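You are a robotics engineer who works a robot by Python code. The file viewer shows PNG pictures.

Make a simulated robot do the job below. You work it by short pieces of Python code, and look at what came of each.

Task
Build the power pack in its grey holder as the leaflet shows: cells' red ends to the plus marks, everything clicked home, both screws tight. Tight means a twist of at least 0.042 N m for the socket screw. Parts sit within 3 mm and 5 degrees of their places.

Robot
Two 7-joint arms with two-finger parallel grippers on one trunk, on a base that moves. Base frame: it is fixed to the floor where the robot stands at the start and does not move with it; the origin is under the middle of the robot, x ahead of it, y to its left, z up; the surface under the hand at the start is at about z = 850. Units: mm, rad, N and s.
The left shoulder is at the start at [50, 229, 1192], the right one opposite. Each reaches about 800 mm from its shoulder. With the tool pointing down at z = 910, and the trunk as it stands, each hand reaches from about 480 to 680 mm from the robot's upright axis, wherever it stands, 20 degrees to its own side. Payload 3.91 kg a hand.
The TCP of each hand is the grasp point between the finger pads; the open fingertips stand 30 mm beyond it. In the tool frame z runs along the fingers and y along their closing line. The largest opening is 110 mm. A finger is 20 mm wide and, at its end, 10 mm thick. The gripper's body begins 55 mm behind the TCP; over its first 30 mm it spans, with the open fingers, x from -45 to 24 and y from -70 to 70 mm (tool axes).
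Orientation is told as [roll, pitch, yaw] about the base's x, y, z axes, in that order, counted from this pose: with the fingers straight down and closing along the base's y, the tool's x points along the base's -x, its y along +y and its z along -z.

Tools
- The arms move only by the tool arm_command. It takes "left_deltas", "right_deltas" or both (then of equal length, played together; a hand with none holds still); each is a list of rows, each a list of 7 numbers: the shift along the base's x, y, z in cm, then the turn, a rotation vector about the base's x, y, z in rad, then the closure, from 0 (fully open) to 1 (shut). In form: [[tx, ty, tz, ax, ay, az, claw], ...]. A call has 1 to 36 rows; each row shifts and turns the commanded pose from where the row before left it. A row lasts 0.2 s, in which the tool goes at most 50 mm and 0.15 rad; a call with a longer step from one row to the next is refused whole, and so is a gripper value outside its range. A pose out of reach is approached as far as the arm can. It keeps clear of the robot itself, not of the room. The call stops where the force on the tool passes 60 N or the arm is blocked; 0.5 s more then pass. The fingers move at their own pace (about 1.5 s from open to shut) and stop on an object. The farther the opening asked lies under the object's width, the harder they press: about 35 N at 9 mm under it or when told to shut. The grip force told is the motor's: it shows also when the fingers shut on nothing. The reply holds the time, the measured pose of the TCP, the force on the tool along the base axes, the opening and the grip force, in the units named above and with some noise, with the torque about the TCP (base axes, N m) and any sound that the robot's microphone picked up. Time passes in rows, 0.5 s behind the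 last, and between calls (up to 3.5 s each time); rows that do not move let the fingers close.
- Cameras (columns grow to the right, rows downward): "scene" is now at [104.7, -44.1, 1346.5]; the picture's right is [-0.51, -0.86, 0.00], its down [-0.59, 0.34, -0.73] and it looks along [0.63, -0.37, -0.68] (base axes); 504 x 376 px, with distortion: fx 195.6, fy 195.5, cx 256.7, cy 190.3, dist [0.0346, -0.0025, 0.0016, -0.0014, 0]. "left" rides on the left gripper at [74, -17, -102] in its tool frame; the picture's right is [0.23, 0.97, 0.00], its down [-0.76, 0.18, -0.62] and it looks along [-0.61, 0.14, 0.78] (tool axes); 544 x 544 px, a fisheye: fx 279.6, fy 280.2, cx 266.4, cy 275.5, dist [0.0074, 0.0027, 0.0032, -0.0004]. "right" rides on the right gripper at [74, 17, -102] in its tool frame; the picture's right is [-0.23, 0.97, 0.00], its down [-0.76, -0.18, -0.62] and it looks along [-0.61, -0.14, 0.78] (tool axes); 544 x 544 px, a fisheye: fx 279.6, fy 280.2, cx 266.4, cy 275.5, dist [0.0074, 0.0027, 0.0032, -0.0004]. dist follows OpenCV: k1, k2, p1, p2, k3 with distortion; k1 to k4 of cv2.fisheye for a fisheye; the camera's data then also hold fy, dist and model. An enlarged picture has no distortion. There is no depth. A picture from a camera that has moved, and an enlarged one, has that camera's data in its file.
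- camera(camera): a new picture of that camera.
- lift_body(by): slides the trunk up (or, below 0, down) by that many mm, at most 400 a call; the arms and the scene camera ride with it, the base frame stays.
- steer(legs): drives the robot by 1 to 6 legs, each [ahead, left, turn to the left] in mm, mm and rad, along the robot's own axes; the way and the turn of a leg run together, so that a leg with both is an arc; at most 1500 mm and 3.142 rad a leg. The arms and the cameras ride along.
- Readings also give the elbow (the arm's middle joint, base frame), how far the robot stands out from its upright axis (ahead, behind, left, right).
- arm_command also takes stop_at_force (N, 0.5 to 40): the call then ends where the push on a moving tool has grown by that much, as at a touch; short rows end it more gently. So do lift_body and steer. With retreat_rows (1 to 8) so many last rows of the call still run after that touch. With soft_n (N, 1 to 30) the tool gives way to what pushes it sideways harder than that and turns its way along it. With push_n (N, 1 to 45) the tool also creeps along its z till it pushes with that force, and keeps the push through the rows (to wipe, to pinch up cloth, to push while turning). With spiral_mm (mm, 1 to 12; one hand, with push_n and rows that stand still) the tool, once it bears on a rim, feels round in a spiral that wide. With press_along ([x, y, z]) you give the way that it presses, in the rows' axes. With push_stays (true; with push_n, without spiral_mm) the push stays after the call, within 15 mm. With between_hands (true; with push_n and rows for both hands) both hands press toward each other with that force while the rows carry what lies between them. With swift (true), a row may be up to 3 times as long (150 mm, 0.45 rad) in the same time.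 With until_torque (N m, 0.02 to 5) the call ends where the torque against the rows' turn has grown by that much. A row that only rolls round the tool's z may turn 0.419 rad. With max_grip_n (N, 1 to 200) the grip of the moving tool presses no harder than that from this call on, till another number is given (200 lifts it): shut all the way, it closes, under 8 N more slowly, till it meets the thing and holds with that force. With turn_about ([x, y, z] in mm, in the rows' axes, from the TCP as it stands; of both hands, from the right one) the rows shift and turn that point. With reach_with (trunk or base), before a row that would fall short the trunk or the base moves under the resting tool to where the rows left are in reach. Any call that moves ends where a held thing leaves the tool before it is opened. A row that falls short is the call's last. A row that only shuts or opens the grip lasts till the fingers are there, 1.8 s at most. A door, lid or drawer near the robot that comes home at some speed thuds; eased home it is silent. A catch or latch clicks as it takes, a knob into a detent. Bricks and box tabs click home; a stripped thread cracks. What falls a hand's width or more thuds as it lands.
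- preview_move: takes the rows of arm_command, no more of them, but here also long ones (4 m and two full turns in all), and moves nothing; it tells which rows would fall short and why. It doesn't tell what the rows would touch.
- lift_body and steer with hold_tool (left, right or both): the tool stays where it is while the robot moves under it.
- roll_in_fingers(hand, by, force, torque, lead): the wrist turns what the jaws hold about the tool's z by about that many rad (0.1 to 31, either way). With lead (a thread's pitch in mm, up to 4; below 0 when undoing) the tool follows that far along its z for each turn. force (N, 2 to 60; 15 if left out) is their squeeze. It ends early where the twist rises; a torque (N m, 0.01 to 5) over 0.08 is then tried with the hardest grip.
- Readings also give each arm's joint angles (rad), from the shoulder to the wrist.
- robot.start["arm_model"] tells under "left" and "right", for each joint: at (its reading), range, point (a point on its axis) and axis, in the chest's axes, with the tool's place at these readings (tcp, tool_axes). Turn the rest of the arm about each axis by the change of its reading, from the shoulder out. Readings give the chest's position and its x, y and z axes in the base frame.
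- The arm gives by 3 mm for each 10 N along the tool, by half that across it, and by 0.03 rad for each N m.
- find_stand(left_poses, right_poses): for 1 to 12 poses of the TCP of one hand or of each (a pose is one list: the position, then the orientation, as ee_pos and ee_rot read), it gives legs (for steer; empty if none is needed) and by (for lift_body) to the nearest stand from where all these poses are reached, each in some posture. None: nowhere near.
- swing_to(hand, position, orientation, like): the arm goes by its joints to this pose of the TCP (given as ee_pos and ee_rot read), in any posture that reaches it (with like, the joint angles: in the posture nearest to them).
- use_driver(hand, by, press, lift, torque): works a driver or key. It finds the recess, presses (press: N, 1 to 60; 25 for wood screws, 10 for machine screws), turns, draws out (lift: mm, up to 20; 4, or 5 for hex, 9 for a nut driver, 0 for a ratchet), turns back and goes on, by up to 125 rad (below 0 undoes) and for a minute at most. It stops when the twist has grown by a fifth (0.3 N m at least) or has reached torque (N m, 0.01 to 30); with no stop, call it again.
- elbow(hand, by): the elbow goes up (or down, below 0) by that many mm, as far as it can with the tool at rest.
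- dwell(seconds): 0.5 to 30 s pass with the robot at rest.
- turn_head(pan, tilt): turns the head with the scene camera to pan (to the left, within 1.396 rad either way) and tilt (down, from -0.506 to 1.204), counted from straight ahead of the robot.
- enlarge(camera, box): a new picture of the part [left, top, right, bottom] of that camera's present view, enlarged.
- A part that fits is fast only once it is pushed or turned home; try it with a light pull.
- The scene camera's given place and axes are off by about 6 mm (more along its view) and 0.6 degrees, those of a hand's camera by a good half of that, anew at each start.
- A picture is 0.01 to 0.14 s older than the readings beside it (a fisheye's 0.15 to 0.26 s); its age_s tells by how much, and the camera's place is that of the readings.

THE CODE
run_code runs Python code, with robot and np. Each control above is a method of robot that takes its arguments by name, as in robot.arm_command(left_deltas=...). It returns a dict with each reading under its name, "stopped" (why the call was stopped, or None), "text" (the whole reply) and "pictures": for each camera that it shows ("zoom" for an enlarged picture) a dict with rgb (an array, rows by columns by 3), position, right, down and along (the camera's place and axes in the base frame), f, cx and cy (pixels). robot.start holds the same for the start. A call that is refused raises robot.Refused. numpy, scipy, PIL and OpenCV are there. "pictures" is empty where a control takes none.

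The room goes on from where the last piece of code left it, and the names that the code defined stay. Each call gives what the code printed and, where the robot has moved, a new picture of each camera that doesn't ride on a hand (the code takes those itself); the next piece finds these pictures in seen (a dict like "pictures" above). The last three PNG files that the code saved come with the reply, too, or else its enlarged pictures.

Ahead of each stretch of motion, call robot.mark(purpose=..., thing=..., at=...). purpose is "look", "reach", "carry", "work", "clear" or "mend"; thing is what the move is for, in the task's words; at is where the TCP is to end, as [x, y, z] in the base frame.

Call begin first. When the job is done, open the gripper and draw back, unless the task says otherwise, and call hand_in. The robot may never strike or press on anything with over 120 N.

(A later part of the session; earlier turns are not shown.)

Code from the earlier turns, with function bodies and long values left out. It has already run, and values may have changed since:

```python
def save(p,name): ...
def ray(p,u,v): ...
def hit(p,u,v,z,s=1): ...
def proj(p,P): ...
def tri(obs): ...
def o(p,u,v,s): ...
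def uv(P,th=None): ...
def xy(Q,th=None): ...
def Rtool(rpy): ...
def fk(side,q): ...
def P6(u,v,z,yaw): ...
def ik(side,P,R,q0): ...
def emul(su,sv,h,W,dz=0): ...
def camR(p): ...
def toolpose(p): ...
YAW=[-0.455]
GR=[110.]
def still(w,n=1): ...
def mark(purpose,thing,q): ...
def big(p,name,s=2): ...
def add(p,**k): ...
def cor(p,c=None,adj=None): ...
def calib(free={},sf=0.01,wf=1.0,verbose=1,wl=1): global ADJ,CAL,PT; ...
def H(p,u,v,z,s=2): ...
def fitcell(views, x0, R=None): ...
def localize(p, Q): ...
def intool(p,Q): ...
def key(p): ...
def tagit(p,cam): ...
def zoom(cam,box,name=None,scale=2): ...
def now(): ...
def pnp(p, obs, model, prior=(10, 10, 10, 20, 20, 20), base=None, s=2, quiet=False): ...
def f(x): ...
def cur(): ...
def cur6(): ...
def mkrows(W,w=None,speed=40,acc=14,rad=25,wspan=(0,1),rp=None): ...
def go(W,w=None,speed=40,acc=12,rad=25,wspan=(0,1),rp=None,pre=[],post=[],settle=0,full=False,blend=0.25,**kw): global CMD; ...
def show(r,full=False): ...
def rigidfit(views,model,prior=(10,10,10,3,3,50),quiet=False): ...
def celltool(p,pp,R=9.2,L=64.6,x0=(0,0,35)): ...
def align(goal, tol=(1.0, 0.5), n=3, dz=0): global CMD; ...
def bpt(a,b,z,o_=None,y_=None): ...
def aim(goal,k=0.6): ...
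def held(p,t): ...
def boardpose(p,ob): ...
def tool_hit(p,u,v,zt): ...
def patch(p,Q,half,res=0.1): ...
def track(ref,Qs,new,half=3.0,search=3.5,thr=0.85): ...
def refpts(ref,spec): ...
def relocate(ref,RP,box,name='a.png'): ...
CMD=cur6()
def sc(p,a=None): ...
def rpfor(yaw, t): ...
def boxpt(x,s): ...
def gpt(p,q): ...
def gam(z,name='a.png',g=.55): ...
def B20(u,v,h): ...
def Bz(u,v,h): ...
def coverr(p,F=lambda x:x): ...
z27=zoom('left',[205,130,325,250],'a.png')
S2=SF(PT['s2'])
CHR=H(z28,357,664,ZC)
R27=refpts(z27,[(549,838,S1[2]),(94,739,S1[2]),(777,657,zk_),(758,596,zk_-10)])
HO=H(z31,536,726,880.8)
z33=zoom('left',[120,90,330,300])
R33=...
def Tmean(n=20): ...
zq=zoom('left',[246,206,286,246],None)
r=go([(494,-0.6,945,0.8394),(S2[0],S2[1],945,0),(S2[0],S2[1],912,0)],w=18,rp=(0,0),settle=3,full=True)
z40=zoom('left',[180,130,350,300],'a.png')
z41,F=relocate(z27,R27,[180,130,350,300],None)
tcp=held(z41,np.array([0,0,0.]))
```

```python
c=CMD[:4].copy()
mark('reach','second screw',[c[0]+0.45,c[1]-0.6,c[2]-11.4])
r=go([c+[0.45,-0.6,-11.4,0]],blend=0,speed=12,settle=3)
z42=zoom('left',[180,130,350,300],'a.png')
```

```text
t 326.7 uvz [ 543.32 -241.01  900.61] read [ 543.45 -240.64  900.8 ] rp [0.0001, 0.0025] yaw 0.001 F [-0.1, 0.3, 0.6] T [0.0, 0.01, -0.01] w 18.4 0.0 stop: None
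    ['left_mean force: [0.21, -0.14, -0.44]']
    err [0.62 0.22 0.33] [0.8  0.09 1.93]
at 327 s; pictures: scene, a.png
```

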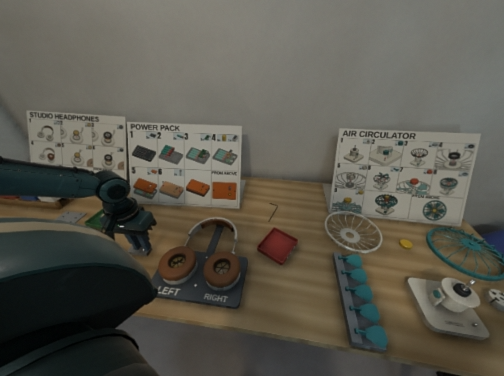

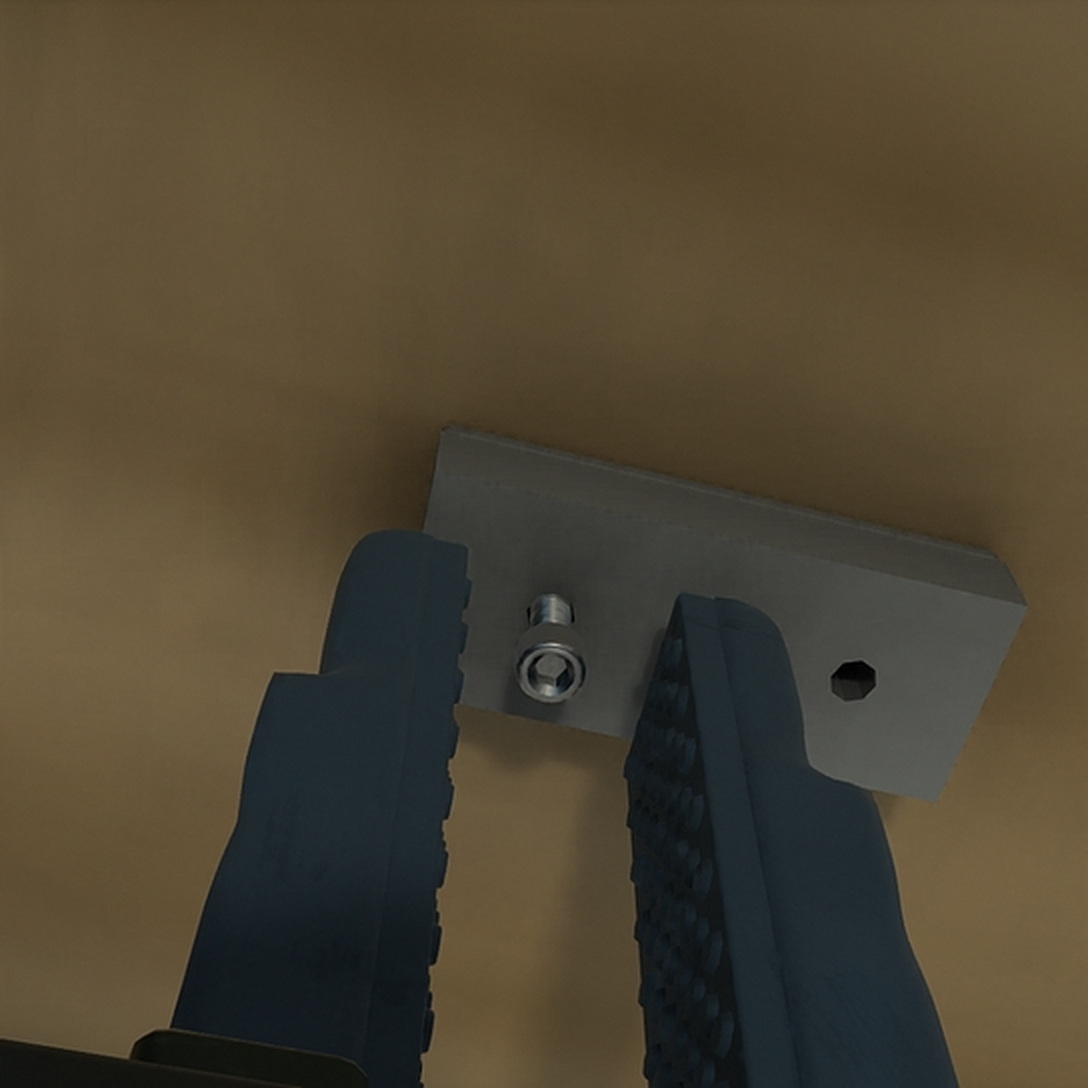

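```python
hp=tool_hit(z42,551,671,27); print(hp, tool_hit(z42,551,614,38.6), tool_hit(z42,853,681,38.6))
assert abs(hp[1]-0.25)<0.45
r=still(0,3,max_grip_n=25)
za=zoom('left',[220,150,310,240],'a.png')
c=CMD[:4].copy()
mark('carry','second screw',[CHR[0],CHR[1],936])
r=go([c+[0,0,50,0],(CHR[0],CHR[1],c[2]+50,0),(CHR[0],CHR[1],936,0)],blend=0,speed=25,acc=8,rad=20,settle=3,full=True)
z43=zoom('left',[220,150,310,240],'b.png')
z44=zoom('left',[180,90,420,330],'c.png')
```

```text
[ 0.61 -0.16 27.  ] [ 0.62 -0.16 38.6 ] [ 0.2  31.76 38.6 ]
Traceback (most recent call last):
  File "code110", line 3, in <module>
    r=still(0,3,max_grip_n=25)
TypeError: still() got an unexpected keyword argument 'max_grip_n'
at 327 s; pictures: none, as the robot has not moved
```

```python
dd=xy([-0.6,-0.4,0])-xy([0,0,0]); print(dd)
r=robot.arm_command(left_deltas=[[dd[0]/10,dd[1]/10,0,0,0,0,1-15/110],[0,0,0,0,0,0,1.0],[0,0,0,0,0,0,1.0],[0,0,0,0,0,0,1.0]],max_grip_n=25); show(r)
CMD[0]-=0.6; CMD[1]-=0.4; GR[0]=0
assert 4.5<r['left_grip_width']<7 and r['left_grasp_force']>10
za=zoom('left',[220,150,310,240],'a.png')
c=CMD[:4].copy()
mark('carry','second screw',[CHR[0],CHR[1],936])
r=go([c+[0,0,50,0],(CHR[0],CHR[1],c[2]+50,0),(CHR[0],CHR[1],936,0)],blend=0,speed=25,acc=8,rad=20,settle=3,full=True)
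z43=zoom('left',[220,150,310,240],'b.png')
z44=zoom('left',[180,90,420,330],'c.png')
```

```text
[-0.71 -0.13  0.  ]
t 328.3 uvz [ 542.11 -241.72  900.39] read [ 542.19 -240.75  900.8 ] rp [0.0013, 0.0031] yaw 0.0021 F [0.3, -0.3, -0.9] T [-0.03, -0.02, 0.01] w 5.8 21.3 stop: None
    ['left_mean force: [-0.23, -0.2, -0.31]']
t 331.0 uvz [ 494.49 -124.54  936.03] read [ 493.98 -125.19  935.6 ] rp [-0.0001, 0.0036] yaw 0.0004 F [0.4, 0.4, 0.4] T [0.0, 0.0, -0.01] w 5.8 21.5 stop: None
    ['left_mean force: [0.19, 0.11, 0.19]', "left joints allow a turn about the tool's z of: [2.967, -3.665]"]
    q [0.88, 2.192, -1.566, 1.84, 1.847, -0.937, 0.017] elbow [ 246.11 -139.92 1299.8 ] chest [-150.0, -607.8, 1195.8]
    err [0.21 1.29 0.03] [ 0.41 -0.12  3.04]
at 331 s; pictures: scene, a.png, b.png, c.png
```

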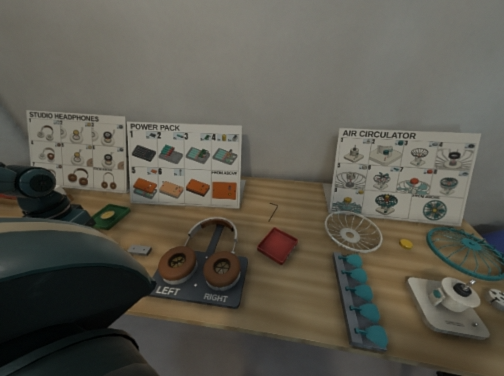

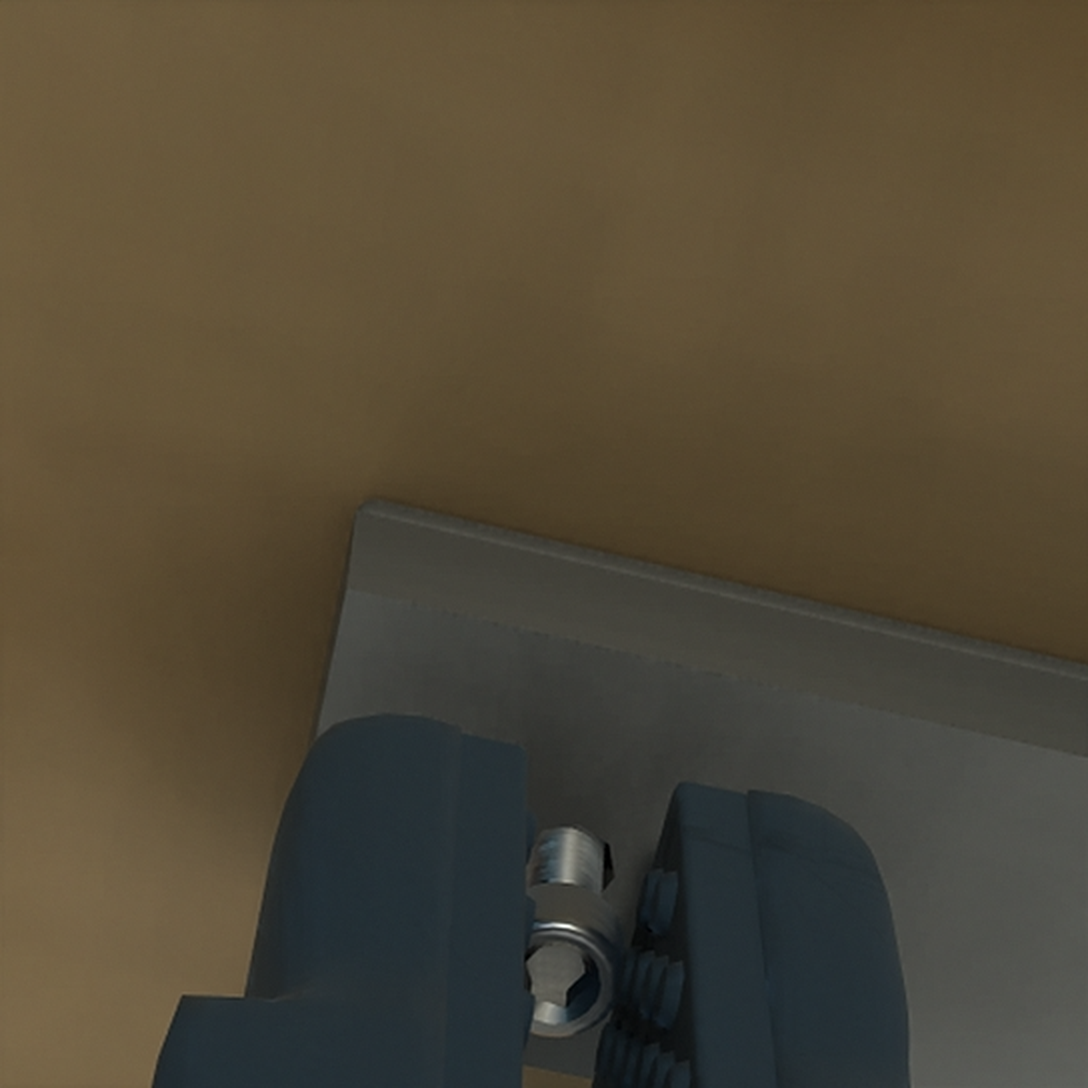

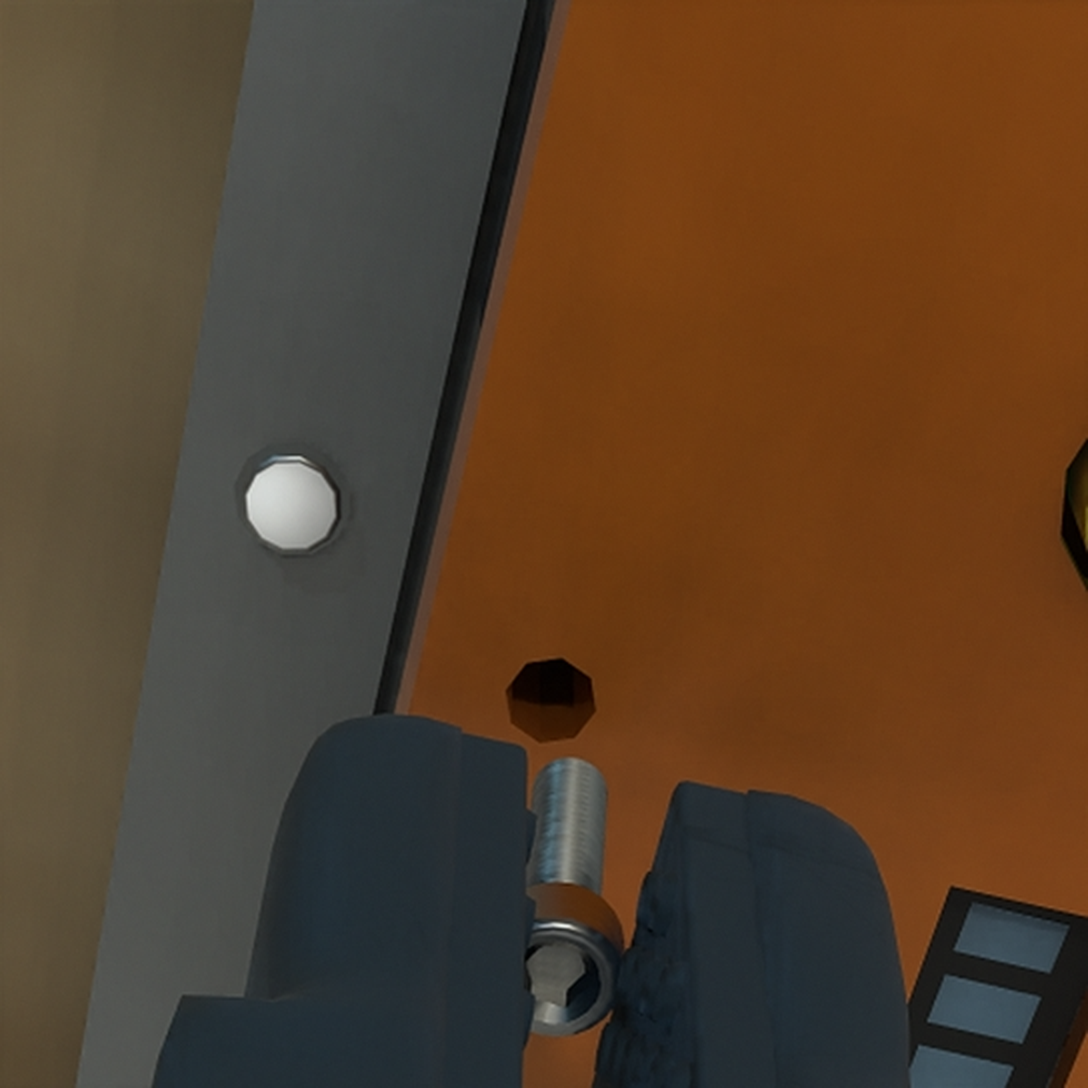

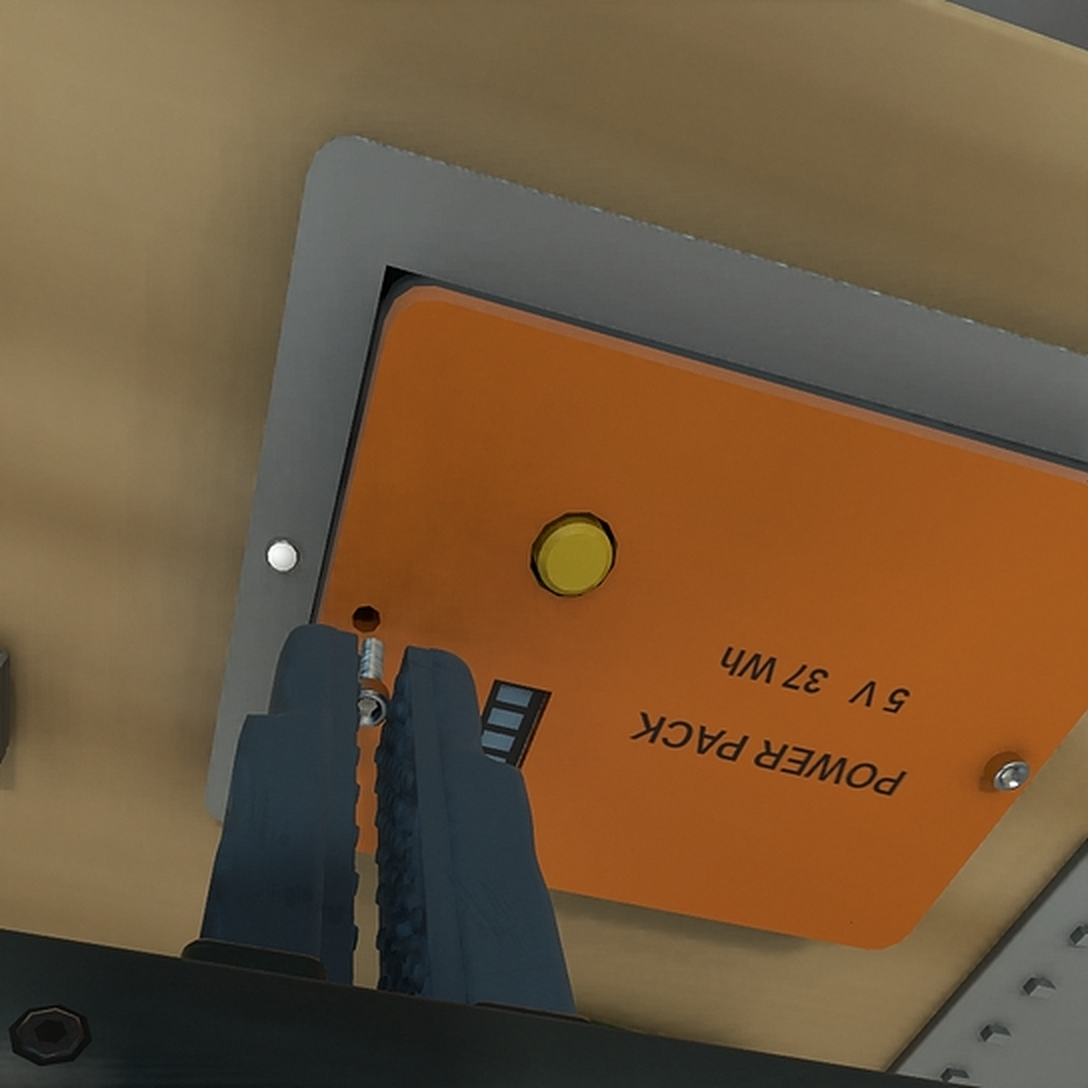

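```python
print(tool_hit(z43,557,978,27), tool_hit(z43,571,788,47), tool_hit(z43,571,758,47))
for zt in (53,54,55,56):
    a=tool_hit(z43,551,700,zt); b=tool_hit(z44,1012,775,zt-3.8); print(zt,a,b,np.linalg.norm((a-b)[:2]))
z45,F=relocate(z33,R33,[180,90,420,330],None)
tcp=held(z45,np.array([0,0,0.])); print(F(CHR)-tcp, F(HO)-tcp)
```

```text
[-0.39  0.12 27.  ] [ 0.16  0.78 47.  ] [ 1.85  0.38 47.  ]
53 [ 2.2 -0.8 53. ] [  0.83 122.56  49.2 ] 123.36169593583013
54 [ 1.76 -0.7  54.  ] [  0.37 123.46  50.2 ] 124.16739356955927
55 [ 1.32 -0.6  55.  ] [ -0.09 124.37  51.2 ] 124.97309212985746
56 [ 0.88 -0.5  56.  ] [ -0.54 125.27  52.2 ] 125.7787915989188
fit [-0.25  1.9  -0.03  0.    0.01 -8.74] res [-0.1 -0.1  0.2 -0.2  0.1  0.  -0.2  0.   0.   0.2]
[ -1.26   0.63 -55.17] [ -0.01 125.   -55.25]
at 331 s; pictures: 600_zoom.png
```

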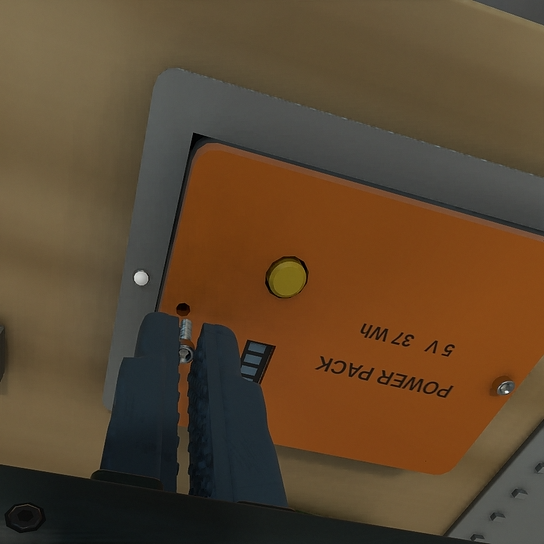

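```python
stp=np.array([0.0,0.8,47.0])
HR=held(z43,tool_hit(z43,551,700,54.8))
zc=HR[2]
R44=refpts(z44,[(496,680,zc),(551,691,zc),(645,727,zc),(733,660,zc),(575,555,zc+1.5),(895,780,zc),(282,555,zc-19)])
c=CMD[:4].copy()
mark('carry','second screw',c[:3]+[-1.4,-1.4,-6.3])
r=go([c+[-1.4,-1.4,-6.3,0]],blend=0,speed=10,settle=3)
z46=zoom('left',[220,150,310,240],'b.png')
z47,F=relocate(z44,{k:v for k,v in R44.items() if k in (0,1,2,3,5)},[180,90,420,330],None); print(F(HR)-held(z47,stp))
```

```text
t 331.9 uvz [ 494.95 -127.78  929.94] read [ 492.33 -127.43  929.8 ] rp [0.0003, 0.0022] yaw -0.0 F [0.3, 0.4, -0.1] T [0.02, 0.02, 0.01] w 5.8 21.2 stop: None
    ['left_mean force: [-0.26, 0.14, -0.48]']
    err [ 2.06 -0.55  0.24] [-0.04  0.27  1.59]
fit [ 1.87 -1.56  0.47  0.08  0.    0.48] res [ 0.4  0.2  0.   0.1 -0.2  0.   0.1 -0.2 -0.3 -0.1]
[-0.07  0.24 -1.24]
at 332 s; pictures: scene, b.png
```

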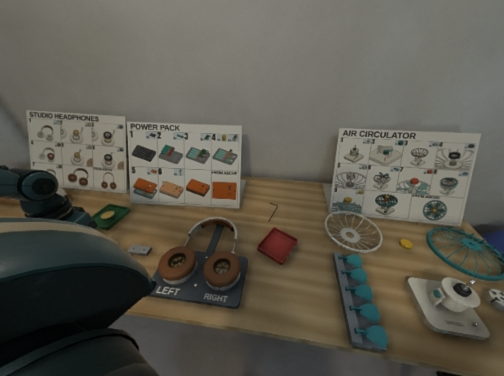

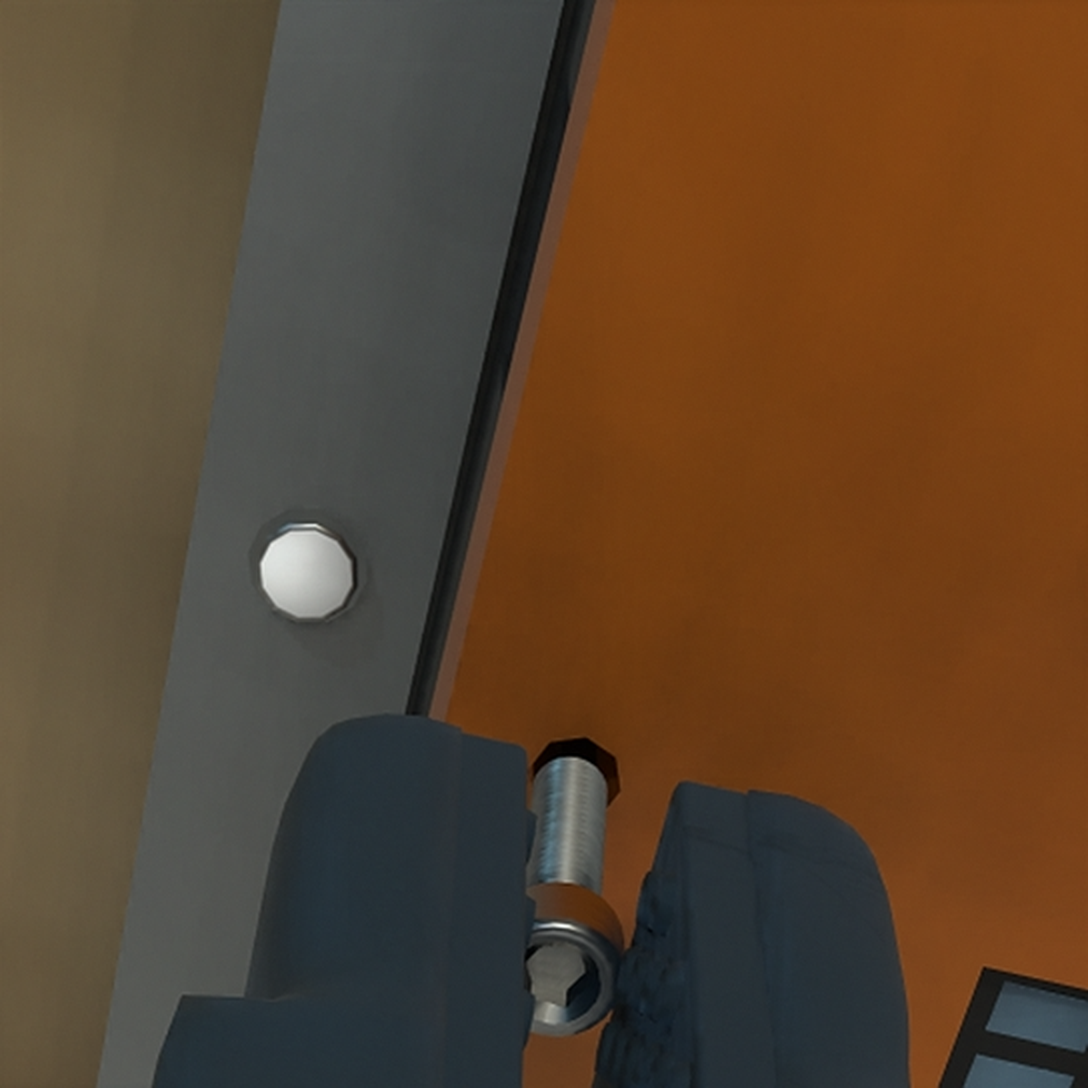

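```python
c=CMD[:4].copy()
mark('carry','second screw',c[:3]+[-0.15,0.6,-14])
r=go([c+[-0.05,0.25,-0.7,0],c+[-0.15,0.6,-13.3,0]],speed=8,blend=0,stop_at_force=4)
if not r['stopped']:
    r=robot.arm_command(left_deltas=[[0,0,0,0,0,0,1.0]]*4,push_n=3); show(r,True)
zz=zoom('left',[220,150,310,240],'a.png')
R44b={k:v for k,v in R44.items() if k in (0,1,2,3,5)}
z47,F=relocate(z44,R44b,[180,90,420,330],None); print(F(HR)-held(z47,np.zeros(3)))
```

```text
t 332.9 uvz [ 493.85 -126.92  917.51] read [ 493.26 -126.05  916.  ] rp [0.0022, 0.0017] yaw 0.0007 F [0.1, -1.2, -1.2] T [0.02, 0.0, -0.01] w 5.8 21.7 stop: None
t 333.9 uvz [ 493.91 -126.88  917.43] read [ 493.26 -126.05  915.9 ] rp [0.0028, 0.0002] yaw 0.0011 F [-0.6, -0.5, 2.1] T [-0.02, -0.04, 0.01] w 5.8 21.5 stop: None
    ['left_mean force: [-0.14, -0.09, 2.98]', "left joints allow a turn about the tool's z of: [2.967, -3.665]"]
    q [0.876, 2.155, -1.616, 1.827, 1.827, -0.88, 0.031] elbow [ 257.76 -139.18 1294.7 ] chest [-150.3, -607.9, 1195.8]
fit [ 1.1  -1.47  1.86  0.12  0.    3.43] res [ 0.5  0.3  0.2  0.1 -0.4 -0.2  0.1 -0.4 -0.5 -0. ]
[  0.27   0.22 -34.34]
at 334 s; pictures: scene, a.png
```

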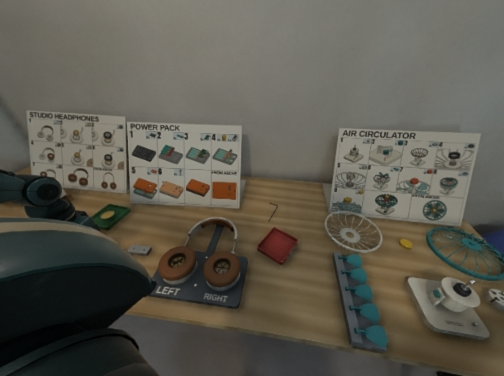

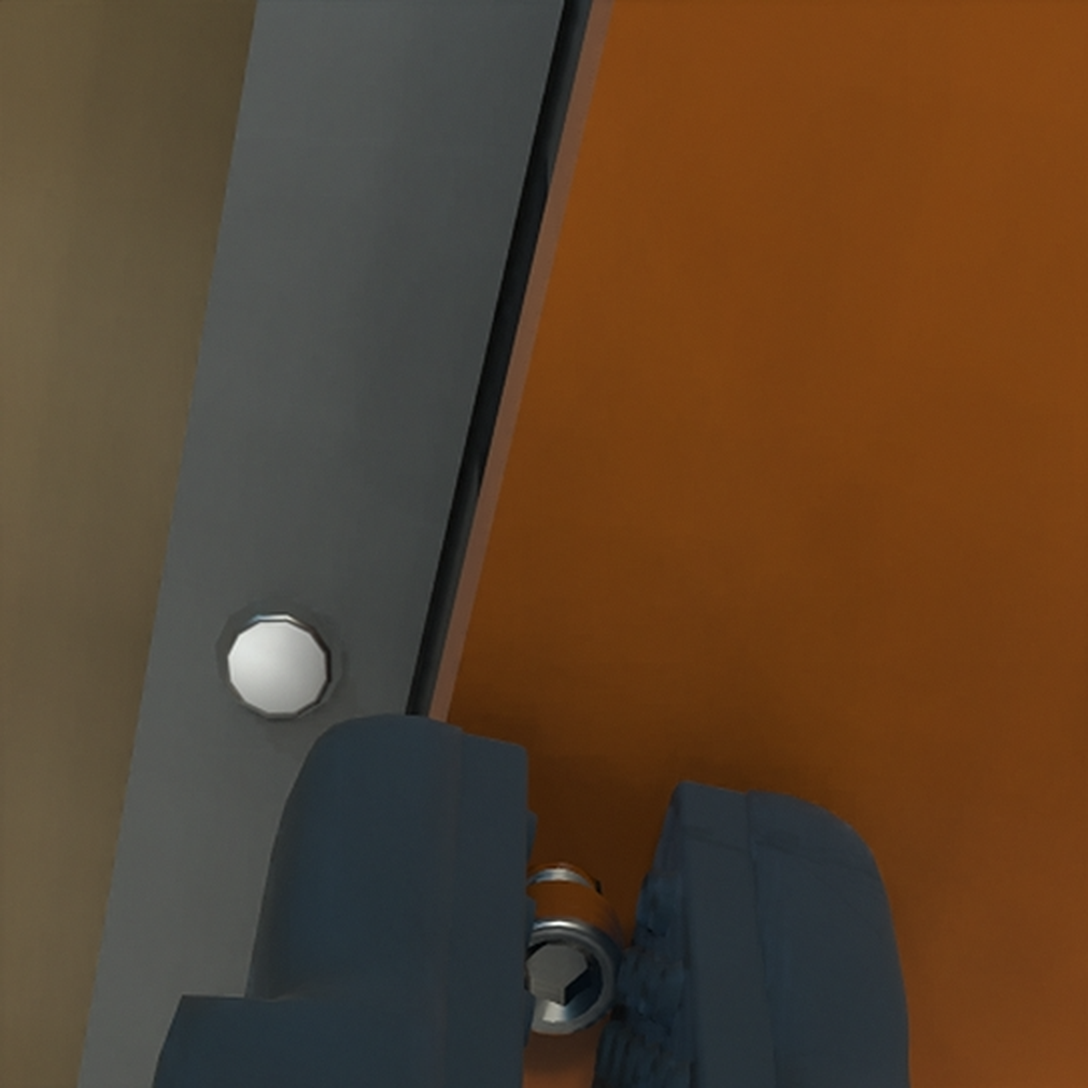

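```python
mark('work','second screw',[493.2,-126.2,914])
r=robot.roll_in_fingers(hand='left',by=24,force=20,torque=0.06,lead=0.3); show(r,True)
zz=zoom('left',[220,170,310,260],'a.png')
z48,F=relocate(z44,R44b,[120,90,420,390],'b.png'); print(F(HR)-held(z48,np.zeros(3)))
```

```text
t 393.5 uvz [ 492.85 -126.72  912.64] read [ 491.87 -126.1   912.9 ] rp [0.0021, 0.0013] yaw -0.6676 F [0.3, 0.0, -0.3] T [0.0, 0.0, -0.01] w 12.7 0.0 stop: None
    ['left_mean force: [0.18, 0.28, 0.34]', 'fingers rolled: 22.654', 'strokes: 12']
    q [0.74, 2.149, -1.571, 1.827, 1.899, -0.796, -0.665] elbow [ 273.33 -145.57 1310.2 ] chest [-150.1, -607.8, 1195.8]
fit [ 0.8  -1.94 -0.15  0.   -0.01 -0.23] res [-0.1  0.1 -0.2  0.2  0.1 -0.4  0.2  0.1]
[  0.82  -0.38 -31.55]
at 394 s; pictures: scene, a.png, b.png
```

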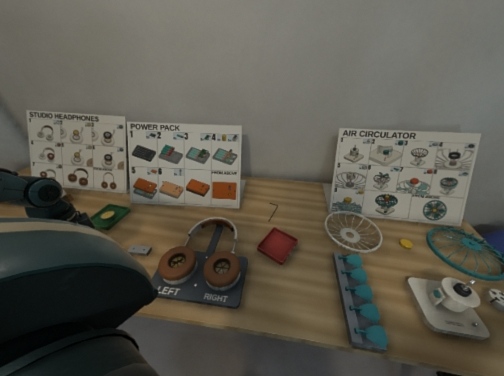

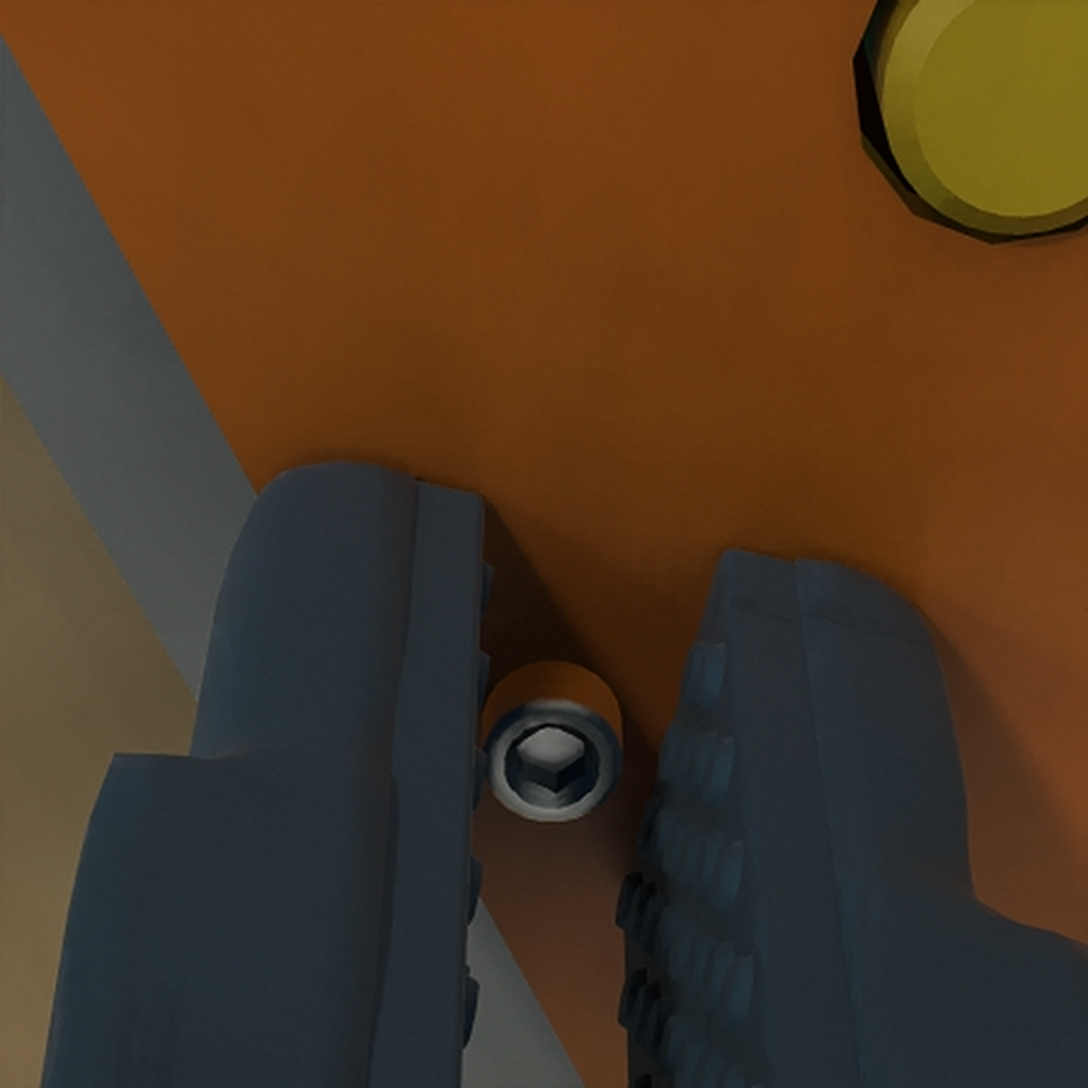

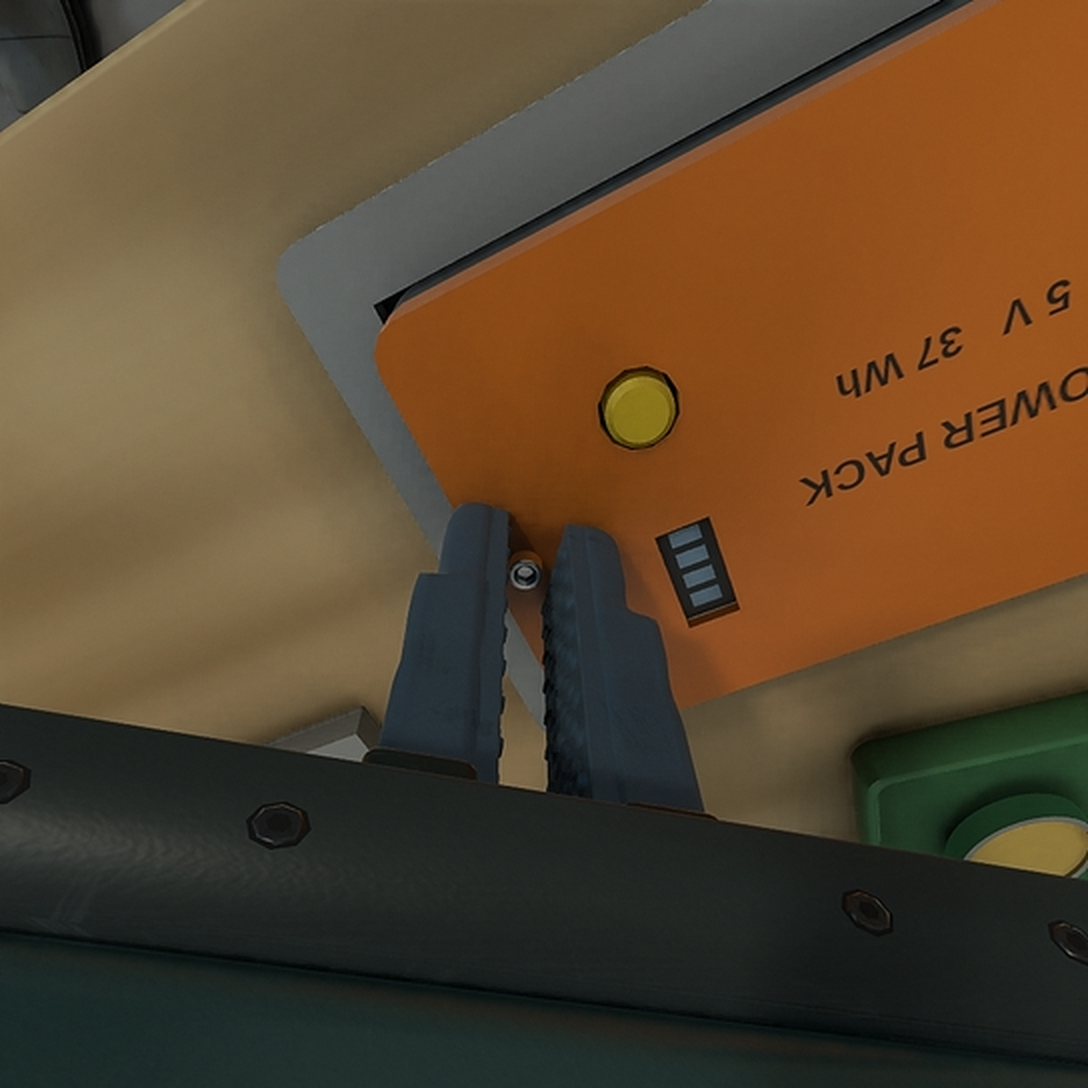

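```python
h=F(HR)
for dz in (3.5,4,4.5,5): print(dz, H(zz,553,760,h[2]+dz)-h)
mark('work','second screw',[493.2,-126.2,913.5])
dd=xy([0.5,-0.3,0])-xy([0,0,0])
r=robot.arm_command(left_deltas=[[dd[0]/10,dd[1]/10,0.12,0,0,0,1-12.7/110]],max_grip_n=200); show(r)
r=robot.roll_in_fingers(hand='left',by=10,force=35,torque=0.065,lead=0.3); show(r,True)
zz=zoom('left',[220,170,310,260],'a.png')
z48,F=relocate(z44,R44b,[120,90,420,390],'b.png'); print(F(HR)-held(z48,np.zeros(3)))
```

```text
3.5 [ 0.71 -0.44  3.5 ]
4 [ 0.45 -0.32  4.  ]
4.5 [ 0.2 -0.2  4.5]
5 [-0.06 -0.08  5.  ]
t 394.0 uvz [ 493.63 -126.71  915.3 ] read [ 494.61 -126.67  914.5 ] rp [0.0016, 0.0004] yaw -0.6653 F [0.0, -0.8, -0.5] T [-0.01, -0.02, 0.0] w 12.7 0.1 stop: None
t 416.4 uvz [ 494.32 -126.87  912.83] read [ 493.27 -125.06  912.4 ] rp [-0.0025, -0.0037] yaw -1.3193 F [-0.4, 0.1, 1.2] T [0.02, 0.02, 0.0] w 12.6 0.1 stop: the twist at the wrist rose to the torque asked for
    ['left_mean force: [0.1, 0.29, 0.01]', 'fingers rolled: 7.941', 'strokes: 5']
    q [0.803, 2.149, -1.595, 1.824, 1.871, -0.829, -1.307] elbow [ 266.18 -140.04 1302.4 ] chest [-150.0, -607.8, 1195.8]
fit [ 1.54 -2.09 -0.14  0.01 -0.    0.44] res [-0.1  0.3  0.1 -0.2  0.1 -0. ]
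[  0.13  -0.39 -31.74]
at 416 s; pictures: scene, a.png, b.png
```

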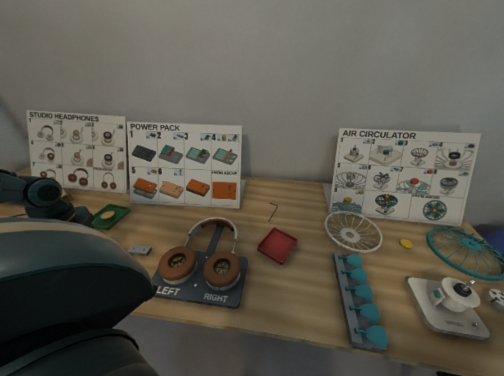

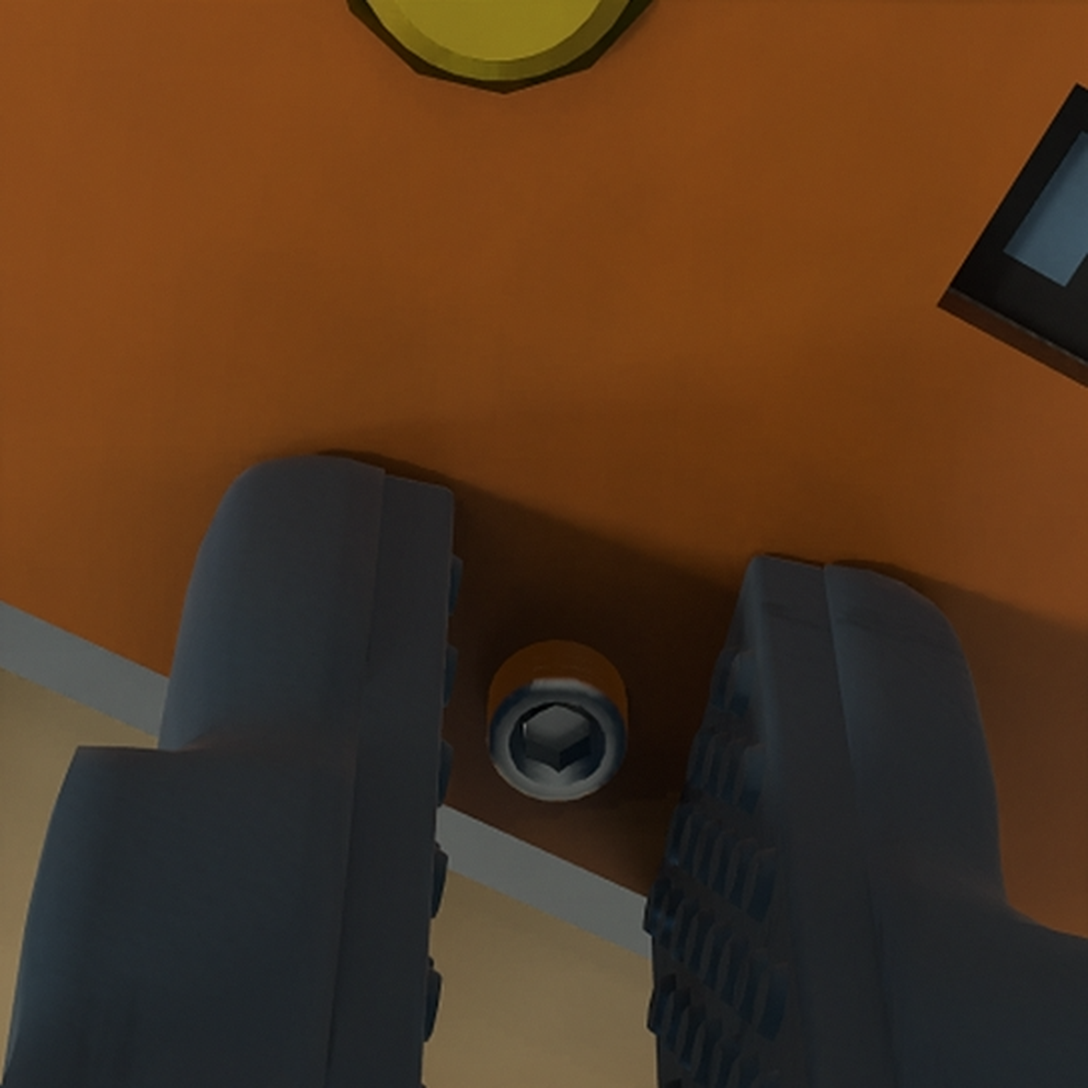

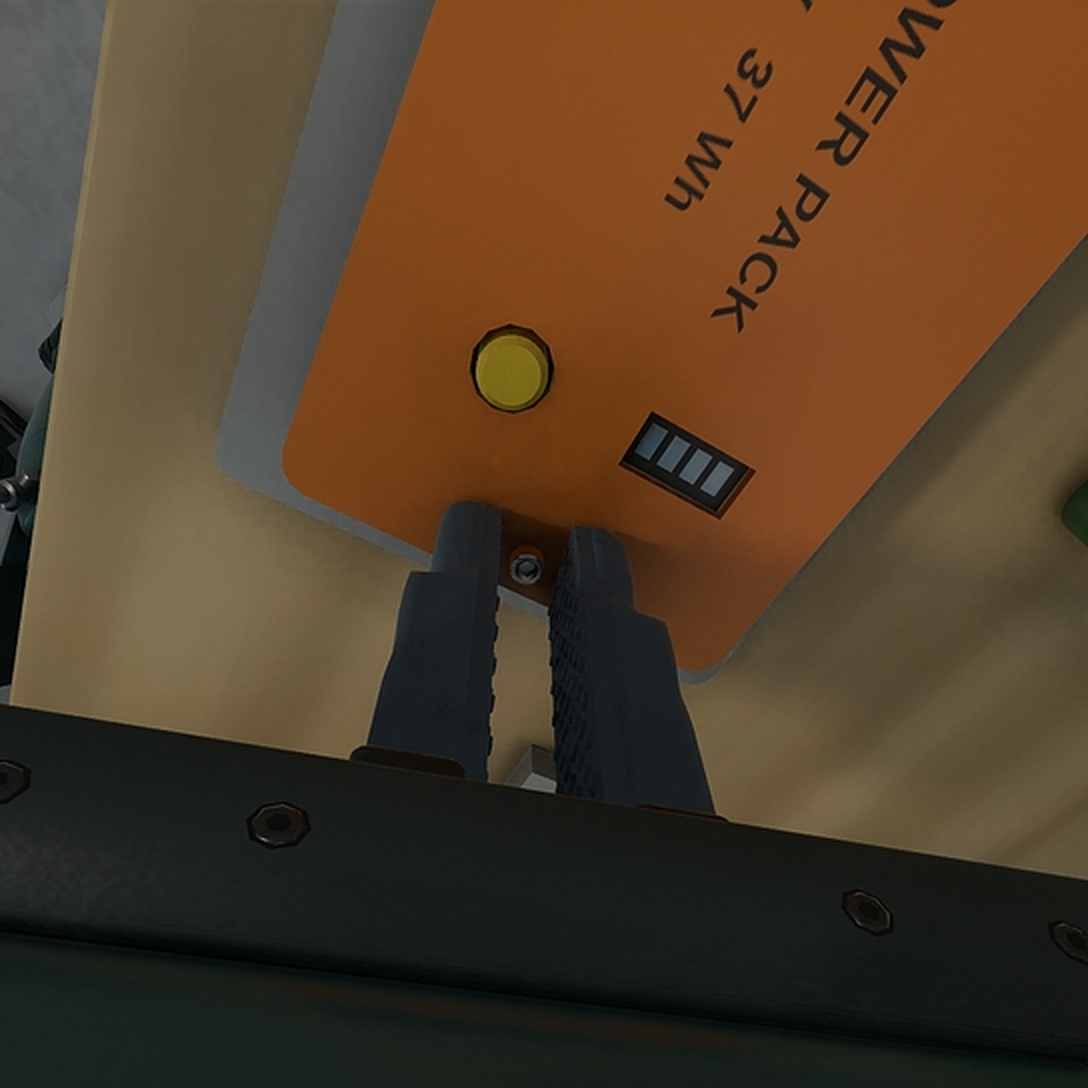

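```python
h=F(HR)
for dz in (3.5,4,4.5): print(dz, H(zz,557,739,h[2]+dz)-h)
mark('work','second screw',[493.3,-126,913])
r=robot.arm_command(left_deltas=[[0,0,0.05,0,0,0,1-12.6/110],[0,0,0,0,0,0,1.0],[0,0,0,0,0,0,1.0],[0,0,0,0,0,0,1.0]]); show(r)
zq=zoom('left',[246,206,286,246],None); gam(zq,'a.png')
r=robot.arm_command(left_deltas=[[0,0,0,0,0,-0.03,1.0]]*4); show(r)
T1=Tmean(6)
zq=zoom('left',[246,206,286,246],None); gam(zq,'b.png')
```

```text
3.5 [ 0.2  -0.37  3.5 ]
4 [ 0.07 -0.12  4.  ]
4.5 [-0.05  0.12  4.5 ]
t 417.5 uvz [ 494.34 -126.87  912.94] read [ 493.27 -125.06  912.4 ] rp [-0.0024, -0.0038] yaw -1.3192 F [0.0, 0.1, 0.5] T [-0.03, 0.0, -0.05] w 5.4 35.2 stop: None
    ['left_mean force: [0.1, -0.14, -0.08]']
t 418.8 uvz [ 493.12 -125.33  912.64] read [ 493.27 -125.06  912.4 ] rp [-0.001, -0.0035] yaw -1.4394 F [-1.2, -0.3, -0.4] T [0.02, 0.02, 0.03] w 5.4 35.1 stop: None
t 421.8 Tz [0.04, 0.0, 0.02, 0.0, 0.0, 0.02]
T mean [10.  3. 13.] sd [12. 20. 15.] F [ 0.03  0.16 -0.09]
at 422 s; pictures: scene, a.png, b.png
```

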